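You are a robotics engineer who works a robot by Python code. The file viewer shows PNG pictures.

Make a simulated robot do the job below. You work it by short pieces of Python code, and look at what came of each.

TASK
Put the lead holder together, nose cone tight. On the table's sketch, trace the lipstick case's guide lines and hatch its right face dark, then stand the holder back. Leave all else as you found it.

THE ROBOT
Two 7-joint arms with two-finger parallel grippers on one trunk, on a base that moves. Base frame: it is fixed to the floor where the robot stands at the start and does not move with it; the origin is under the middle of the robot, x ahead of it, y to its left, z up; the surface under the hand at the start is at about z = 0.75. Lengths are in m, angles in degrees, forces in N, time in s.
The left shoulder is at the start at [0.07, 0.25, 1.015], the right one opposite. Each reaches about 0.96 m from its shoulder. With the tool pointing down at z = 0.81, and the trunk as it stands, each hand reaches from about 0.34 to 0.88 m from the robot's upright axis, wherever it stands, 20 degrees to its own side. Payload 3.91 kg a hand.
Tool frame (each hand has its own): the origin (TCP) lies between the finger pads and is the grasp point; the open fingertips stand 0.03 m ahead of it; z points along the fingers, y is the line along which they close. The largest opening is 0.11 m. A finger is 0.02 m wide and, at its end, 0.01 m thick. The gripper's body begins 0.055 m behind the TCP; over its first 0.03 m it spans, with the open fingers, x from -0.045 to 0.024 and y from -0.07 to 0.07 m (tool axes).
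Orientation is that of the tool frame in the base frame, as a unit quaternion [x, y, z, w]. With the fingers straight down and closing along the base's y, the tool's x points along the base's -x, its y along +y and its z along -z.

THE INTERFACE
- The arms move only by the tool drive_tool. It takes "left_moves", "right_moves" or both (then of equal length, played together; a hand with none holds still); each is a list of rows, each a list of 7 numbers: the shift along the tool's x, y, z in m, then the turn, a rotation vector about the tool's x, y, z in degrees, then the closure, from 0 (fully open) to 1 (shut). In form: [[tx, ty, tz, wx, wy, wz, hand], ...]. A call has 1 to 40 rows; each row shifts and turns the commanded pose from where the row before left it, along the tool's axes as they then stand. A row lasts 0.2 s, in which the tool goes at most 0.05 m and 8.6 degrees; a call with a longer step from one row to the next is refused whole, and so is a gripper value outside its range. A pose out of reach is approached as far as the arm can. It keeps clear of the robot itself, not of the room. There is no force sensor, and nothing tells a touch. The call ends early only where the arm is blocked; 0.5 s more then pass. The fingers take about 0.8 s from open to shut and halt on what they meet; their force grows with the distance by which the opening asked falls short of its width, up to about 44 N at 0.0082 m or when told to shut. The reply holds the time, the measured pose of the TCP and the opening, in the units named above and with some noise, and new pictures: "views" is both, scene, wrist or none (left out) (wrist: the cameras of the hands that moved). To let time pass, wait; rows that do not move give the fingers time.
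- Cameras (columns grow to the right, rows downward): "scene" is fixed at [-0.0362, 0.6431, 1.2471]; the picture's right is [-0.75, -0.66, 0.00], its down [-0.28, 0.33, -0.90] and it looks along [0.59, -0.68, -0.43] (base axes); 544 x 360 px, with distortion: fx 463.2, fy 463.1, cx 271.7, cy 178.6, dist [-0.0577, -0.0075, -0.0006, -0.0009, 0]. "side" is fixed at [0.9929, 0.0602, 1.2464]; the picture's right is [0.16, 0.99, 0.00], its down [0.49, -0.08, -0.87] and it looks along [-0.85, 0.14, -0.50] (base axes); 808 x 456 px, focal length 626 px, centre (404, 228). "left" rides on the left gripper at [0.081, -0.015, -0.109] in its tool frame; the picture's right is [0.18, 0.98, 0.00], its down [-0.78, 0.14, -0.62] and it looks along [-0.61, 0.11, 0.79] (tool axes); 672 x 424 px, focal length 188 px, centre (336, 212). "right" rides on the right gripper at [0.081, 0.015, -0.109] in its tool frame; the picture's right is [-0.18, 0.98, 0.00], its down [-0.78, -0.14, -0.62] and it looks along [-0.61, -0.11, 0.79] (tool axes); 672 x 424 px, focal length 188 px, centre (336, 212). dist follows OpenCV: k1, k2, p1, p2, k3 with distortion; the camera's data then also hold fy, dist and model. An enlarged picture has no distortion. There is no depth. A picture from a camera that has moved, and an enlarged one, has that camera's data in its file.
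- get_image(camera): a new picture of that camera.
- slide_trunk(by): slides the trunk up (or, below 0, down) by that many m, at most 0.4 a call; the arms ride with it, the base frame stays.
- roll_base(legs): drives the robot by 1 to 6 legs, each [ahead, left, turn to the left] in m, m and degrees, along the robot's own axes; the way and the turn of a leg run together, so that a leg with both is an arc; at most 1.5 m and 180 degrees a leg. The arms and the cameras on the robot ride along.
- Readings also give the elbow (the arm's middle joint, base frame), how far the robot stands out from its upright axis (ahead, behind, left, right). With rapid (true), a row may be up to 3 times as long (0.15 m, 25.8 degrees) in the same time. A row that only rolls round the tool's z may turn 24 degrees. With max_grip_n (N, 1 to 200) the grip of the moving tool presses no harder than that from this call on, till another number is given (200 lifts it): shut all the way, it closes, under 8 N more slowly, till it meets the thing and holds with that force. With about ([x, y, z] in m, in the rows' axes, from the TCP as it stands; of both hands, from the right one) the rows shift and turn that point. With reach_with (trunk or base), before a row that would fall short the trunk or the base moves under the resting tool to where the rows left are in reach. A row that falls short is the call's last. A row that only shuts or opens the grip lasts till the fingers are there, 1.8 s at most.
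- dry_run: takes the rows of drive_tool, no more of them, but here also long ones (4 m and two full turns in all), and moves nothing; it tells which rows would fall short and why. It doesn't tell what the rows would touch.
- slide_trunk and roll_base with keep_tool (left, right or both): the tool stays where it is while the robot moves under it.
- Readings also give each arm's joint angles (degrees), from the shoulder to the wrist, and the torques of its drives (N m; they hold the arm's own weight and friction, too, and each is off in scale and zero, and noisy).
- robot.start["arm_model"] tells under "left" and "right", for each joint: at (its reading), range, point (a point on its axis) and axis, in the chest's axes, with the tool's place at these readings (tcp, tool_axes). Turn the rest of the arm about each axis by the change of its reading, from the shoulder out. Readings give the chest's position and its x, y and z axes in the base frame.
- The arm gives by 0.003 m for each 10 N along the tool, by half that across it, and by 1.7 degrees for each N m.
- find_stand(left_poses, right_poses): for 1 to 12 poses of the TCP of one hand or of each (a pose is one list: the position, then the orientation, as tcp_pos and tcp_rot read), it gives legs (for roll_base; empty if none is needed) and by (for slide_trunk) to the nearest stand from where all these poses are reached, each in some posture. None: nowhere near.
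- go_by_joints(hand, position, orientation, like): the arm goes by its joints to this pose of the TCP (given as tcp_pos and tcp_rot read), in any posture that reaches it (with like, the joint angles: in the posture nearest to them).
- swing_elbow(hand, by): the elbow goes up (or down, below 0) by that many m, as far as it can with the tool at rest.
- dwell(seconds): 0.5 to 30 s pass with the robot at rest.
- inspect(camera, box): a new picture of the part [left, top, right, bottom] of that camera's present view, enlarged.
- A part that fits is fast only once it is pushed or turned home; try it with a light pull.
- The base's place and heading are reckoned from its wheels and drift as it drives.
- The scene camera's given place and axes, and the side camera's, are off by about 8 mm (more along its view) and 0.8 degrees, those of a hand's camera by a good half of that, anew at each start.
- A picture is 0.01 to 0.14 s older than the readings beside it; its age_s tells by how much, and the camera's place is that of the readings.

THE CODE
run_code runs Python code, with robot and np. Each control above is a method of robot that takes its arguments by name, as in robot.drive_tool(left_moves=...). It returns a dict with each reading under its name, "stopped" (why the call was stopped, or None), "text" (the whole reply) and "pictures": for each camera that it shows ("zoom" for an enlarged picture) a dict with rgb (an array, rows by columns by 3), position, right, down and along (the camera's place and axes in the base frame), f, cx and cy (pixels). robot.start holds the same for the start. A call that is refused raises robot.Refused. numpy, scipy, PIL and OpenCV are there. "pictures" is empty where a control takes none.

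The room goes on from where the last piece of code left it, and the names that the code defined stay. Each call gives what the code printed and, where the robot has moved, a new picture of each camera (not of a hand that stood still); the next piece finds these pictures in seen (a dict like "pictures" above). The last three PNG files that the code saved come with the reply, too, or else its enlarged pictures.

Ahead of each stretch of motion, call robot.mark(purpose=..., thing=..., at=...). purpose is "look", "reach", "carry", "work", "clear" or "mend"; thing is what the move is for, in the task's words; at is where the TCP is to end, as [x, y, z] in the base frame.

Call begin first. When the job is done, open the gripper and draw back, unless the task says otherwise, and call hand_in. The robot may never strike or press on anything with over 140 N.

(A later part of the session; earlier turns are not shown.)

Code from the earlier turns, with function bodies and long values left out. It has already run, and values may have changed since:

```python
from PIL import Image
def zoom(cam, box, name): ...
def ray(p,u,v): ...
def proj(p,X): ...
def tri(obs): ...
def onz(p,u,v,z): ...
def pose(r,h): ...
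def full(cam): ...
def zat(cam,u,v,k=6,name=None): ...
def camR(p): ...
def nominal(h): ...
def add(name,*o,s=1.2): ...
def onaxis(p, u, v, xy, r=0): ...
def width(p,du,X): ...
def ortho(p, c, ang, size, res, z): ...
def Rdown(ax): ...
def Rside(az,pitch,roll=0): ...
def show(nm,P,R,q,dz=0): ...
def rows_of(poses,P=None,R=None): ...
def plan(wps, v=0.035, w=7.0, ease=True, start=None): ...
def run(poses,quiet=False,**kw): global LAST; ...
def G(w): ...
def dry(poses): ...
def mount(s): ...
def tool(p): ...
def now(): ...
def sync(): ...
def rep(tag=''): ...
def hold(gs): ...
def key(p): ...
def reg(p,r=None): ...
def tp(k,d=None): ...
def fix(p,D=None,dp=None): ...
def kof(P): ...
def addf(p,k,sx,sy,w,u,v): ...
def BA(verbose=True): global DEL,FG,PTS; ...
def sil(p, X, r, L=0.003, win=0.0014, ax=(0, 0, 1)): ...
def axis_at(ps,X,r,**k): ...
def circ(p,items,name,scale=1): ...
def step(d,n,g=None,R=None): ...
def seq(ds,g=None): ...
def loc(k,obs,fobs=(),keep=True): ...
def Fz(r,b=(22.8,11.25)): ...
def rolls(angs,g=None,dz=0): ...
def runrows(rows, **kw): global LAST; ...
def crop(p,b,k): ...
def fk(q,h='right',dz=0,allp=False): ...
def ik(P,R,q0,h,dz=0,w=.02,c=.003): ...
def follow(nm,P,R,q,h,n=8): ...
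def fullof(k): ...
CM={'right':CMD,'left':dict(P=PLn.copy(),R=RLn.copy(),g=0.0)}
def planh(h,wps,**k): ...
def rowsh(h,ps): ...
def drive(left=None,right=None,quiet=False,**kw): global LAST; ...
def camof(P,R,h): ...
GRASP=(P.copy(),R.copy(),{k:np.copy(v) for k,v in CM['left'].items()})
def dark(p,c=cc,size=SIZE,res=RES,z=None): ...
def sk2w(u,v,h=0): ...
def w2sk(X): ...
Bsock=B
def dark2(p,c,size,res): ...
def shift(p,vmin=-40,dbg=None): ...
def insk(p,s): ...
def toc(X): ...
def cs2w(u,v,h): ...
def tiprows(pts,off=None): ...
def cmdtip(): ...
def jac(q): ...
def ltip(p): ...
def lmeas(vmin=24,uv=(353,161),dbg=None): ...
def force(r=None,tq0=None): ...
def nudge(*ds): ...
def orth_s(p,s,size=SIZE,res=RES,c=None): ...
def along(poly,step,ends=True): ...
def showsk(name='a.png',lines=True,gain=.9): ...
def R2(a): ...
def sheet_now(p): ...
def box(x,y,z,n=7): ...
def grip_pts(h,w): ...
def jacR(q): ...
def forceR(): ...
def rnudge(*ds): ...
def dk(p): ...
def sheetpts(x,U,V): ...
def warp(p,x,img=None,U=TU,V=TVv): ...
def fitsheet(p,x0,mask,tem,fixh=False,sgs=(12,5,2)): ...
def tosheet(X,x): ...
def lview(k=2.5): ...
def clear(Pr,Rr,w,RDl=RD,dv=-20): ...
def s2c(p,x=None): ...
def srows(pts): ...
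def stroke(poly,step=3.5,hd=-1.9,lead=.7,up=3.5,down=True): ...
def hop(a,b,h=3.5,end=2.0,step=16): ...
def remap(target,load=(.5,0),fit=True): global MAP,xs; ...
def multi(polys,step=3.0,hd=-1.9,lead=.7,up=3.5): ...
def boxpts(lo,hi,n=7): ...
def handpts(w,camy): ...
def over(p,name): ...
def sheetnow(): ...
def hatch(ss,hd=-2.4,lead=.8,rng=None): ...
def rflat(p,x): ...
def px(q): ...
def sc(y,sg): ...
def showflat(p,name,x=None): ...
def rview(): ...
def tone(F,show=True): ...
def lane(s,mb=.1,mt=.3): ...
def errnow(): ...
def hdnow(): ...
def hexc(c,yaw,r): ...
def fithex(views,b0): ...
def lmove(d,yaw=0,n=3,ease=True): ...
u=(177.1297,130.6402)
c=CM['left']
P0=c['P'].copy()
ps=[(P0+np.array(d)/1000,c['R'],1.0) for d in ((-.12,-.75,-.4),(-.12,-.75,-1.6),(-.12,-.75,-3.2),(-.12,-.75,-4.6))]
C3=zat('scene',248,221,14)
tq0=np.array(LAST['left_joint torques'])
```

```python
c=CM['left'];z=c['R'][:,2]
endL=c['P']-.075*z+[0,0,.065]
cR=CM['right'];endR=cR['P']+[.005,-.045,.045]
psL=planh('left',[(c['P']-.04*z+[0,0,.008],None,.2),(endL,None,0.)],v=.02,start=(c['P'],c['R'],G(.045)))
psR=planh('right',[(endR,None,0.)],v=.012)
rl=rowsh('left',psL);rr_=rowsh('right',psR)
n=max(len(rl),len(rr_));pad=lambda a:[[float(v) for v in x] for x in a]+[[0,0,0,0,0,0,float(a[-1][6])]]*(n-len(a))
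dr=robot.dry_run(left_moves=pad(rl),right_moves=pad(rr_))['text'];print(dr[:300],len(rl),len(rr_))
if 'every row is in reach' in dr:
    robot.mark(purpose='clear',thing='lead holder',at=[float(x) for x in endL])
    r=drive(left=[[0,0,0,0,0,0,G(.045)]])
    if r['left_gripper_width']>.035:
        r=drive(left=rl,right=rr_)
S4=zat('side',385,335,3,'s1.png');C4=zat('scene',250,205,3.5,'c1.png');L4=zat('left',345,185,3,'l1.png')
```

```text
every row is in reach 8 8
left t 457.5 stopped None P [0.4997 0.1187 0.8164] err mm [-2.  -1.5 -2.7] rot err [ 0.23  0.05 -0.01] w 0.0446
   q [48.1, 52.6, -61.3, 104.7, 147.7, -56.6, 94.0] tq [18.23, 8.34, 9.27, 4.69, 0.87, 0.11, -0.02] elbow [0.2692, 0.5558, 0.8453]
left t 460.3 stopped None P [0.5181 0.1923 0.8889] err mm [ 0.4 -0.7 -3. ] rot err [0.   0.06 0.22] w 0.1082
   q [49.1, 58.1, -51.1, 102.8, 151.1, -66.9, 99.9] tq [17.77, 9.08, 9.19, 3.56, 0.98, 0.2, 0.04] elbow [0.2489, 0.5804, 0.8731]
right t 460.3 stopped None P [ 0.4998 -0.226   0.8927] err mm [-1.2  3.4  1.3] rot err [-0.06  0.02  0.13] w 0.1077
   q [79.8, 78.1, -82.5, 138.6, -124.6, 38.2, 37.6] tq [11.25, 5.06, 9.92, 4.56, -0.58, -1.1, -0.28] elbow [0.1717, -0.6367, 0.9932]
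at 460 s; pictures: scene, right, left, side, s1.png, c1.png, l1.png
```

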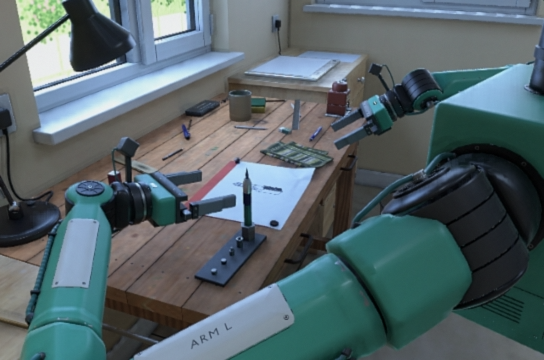

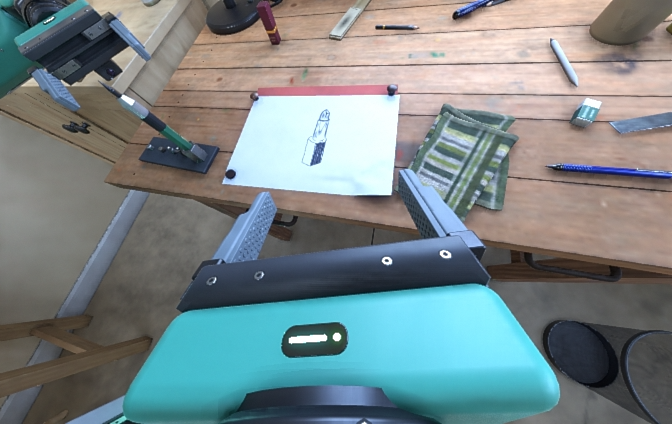

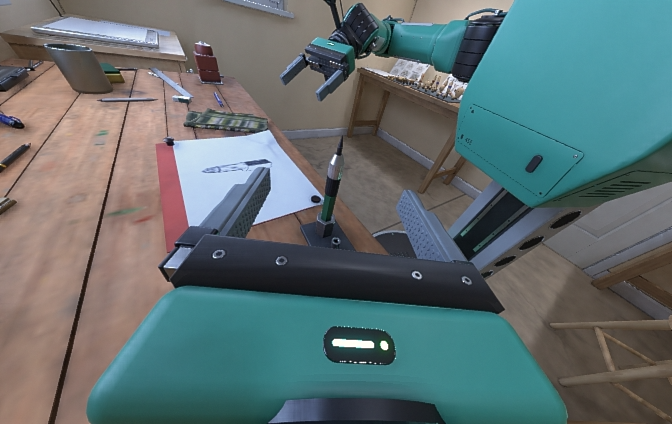

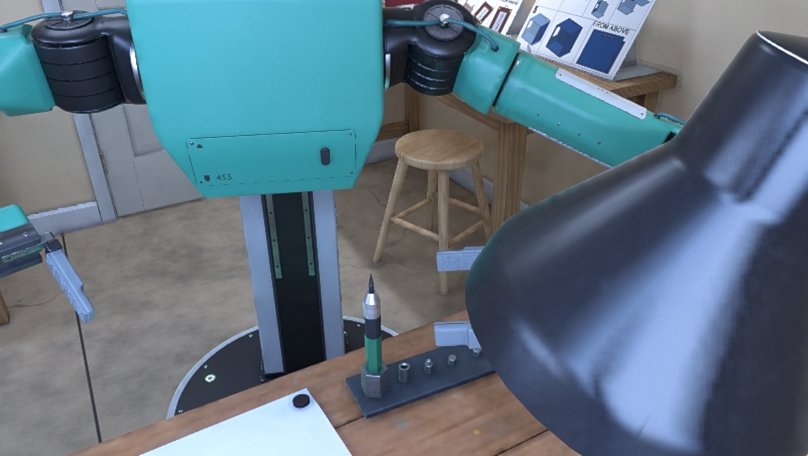

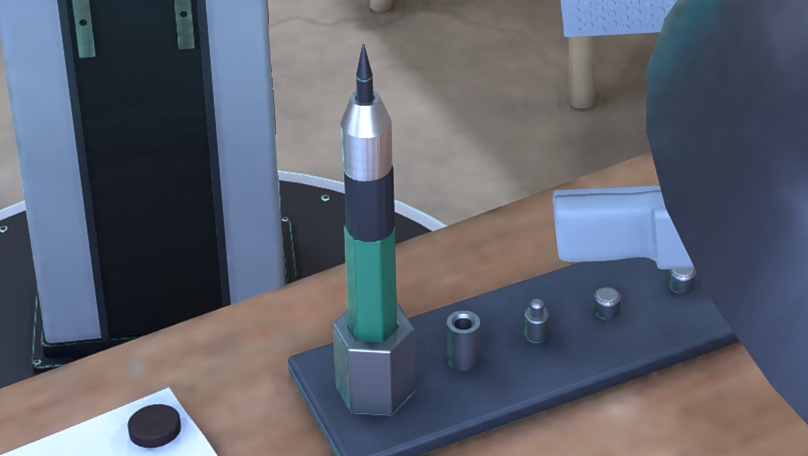

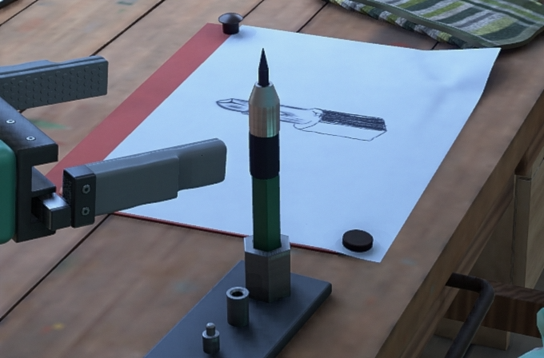

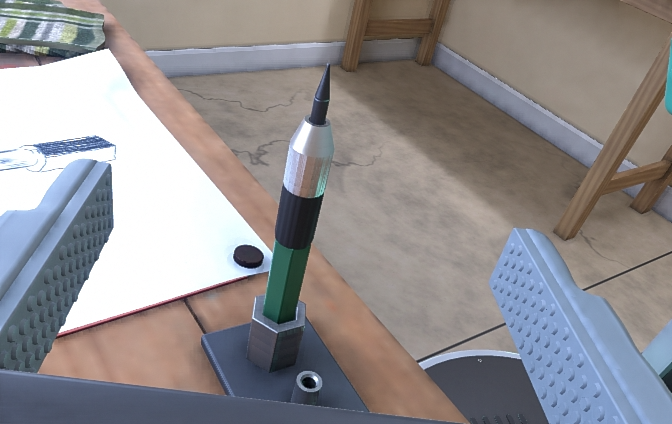

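```python
s0=robot.start['pictures']['scene'];s1=robot.get_image(camera='scene')['pictures']['scene']
box=(90,70,370,300)
a=Image.fromarray(s0['rgb']).crop(box).resize((840,690),Image.BICUBIC);b=Image.fromarray(s1['rgb']).crop(box).resize((840,690),Image.BICUBIC)
Image.fromarray(np.hstack([np.array(a),np.array(b)])).save('cmp.png')
d0=robot.start['pictures']['side'];d1=robot.get_image(camera='side')['pictures']['side']
box=(120,300,560,456)
Image.fromarray(np.vstack([np.array(Image.fromarray(d['rgb']).crop(box).resize((1320,468),Image.BICUBIC)) for d in (d0,d1)])).save('cmp2.png')
rr=zat('right',315,135,2.6,'r1.png')
```

```text
at 460 s; pictures: cmp.png, cmp2.png, r1.png
```

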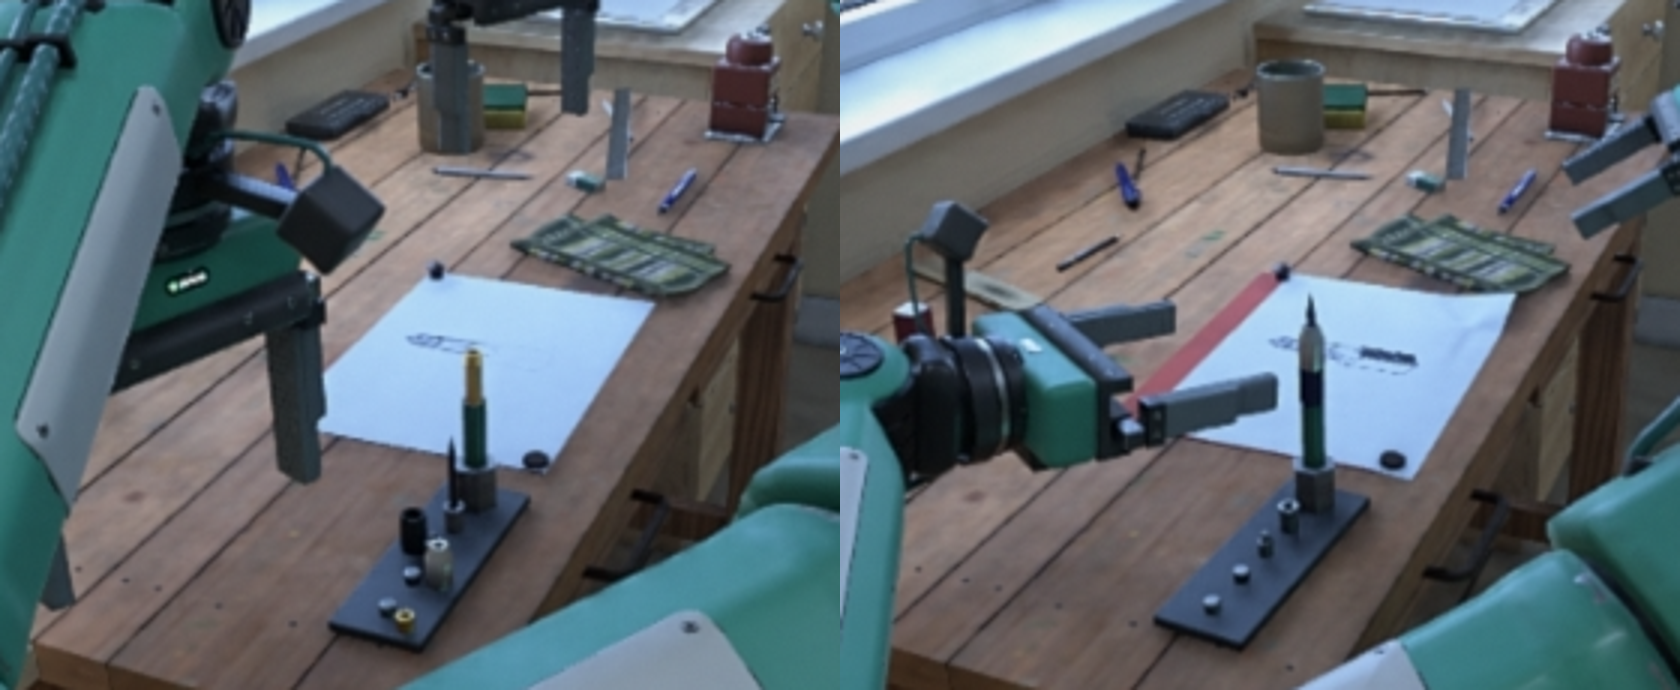

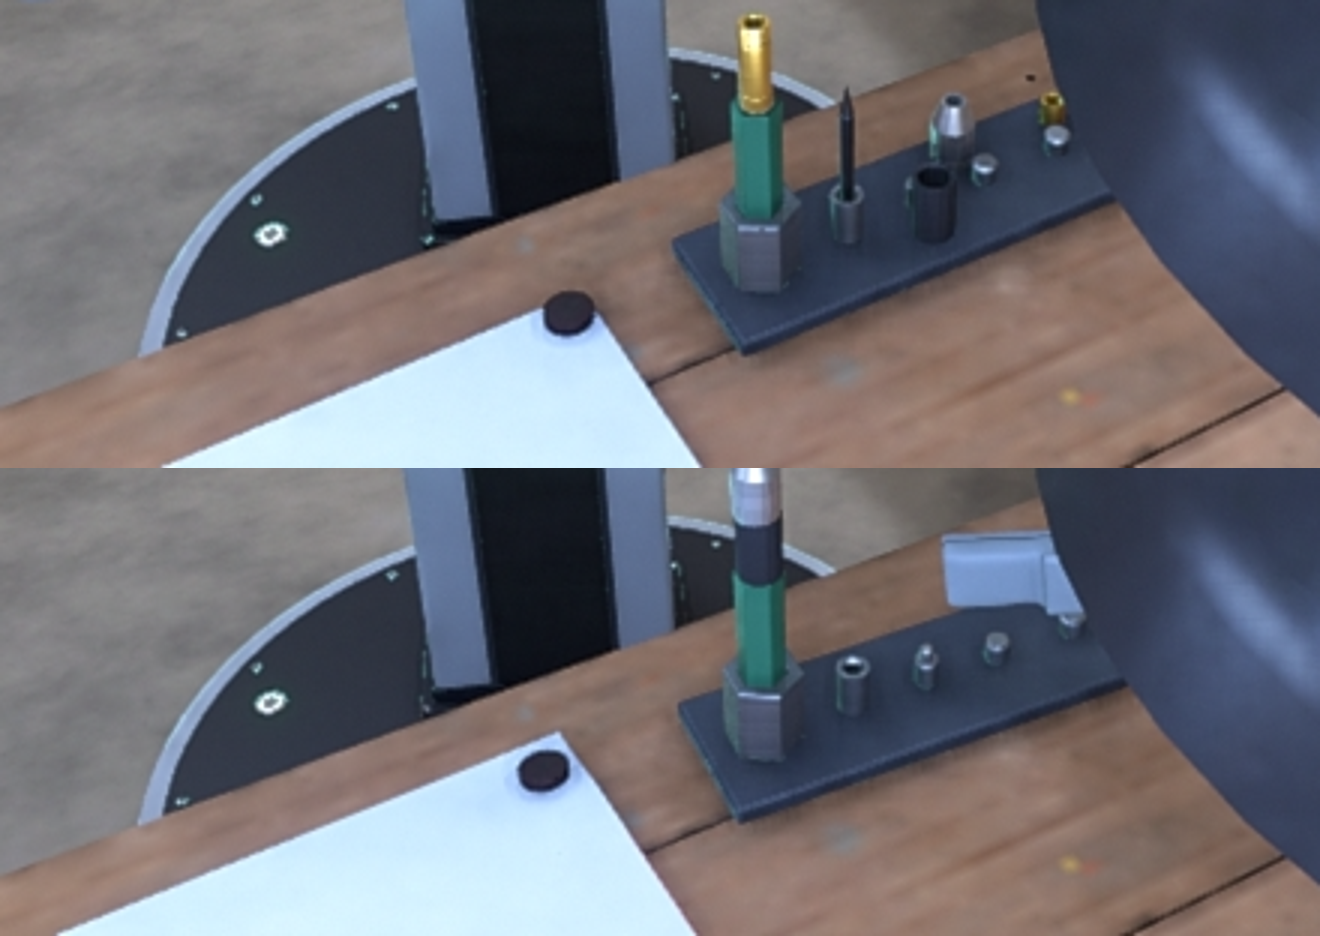

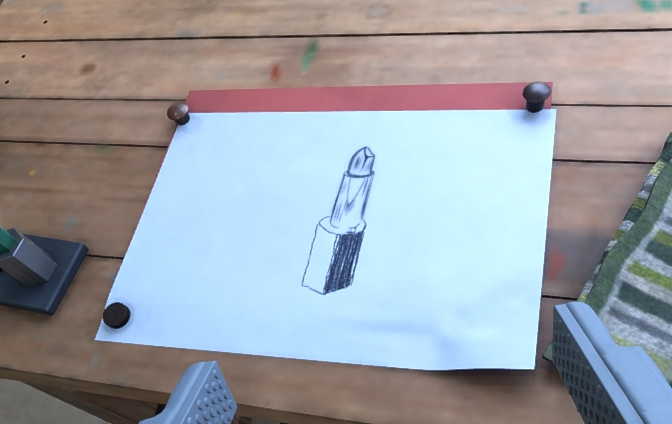

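Request:
hand_in()

```text
Handed in.
```

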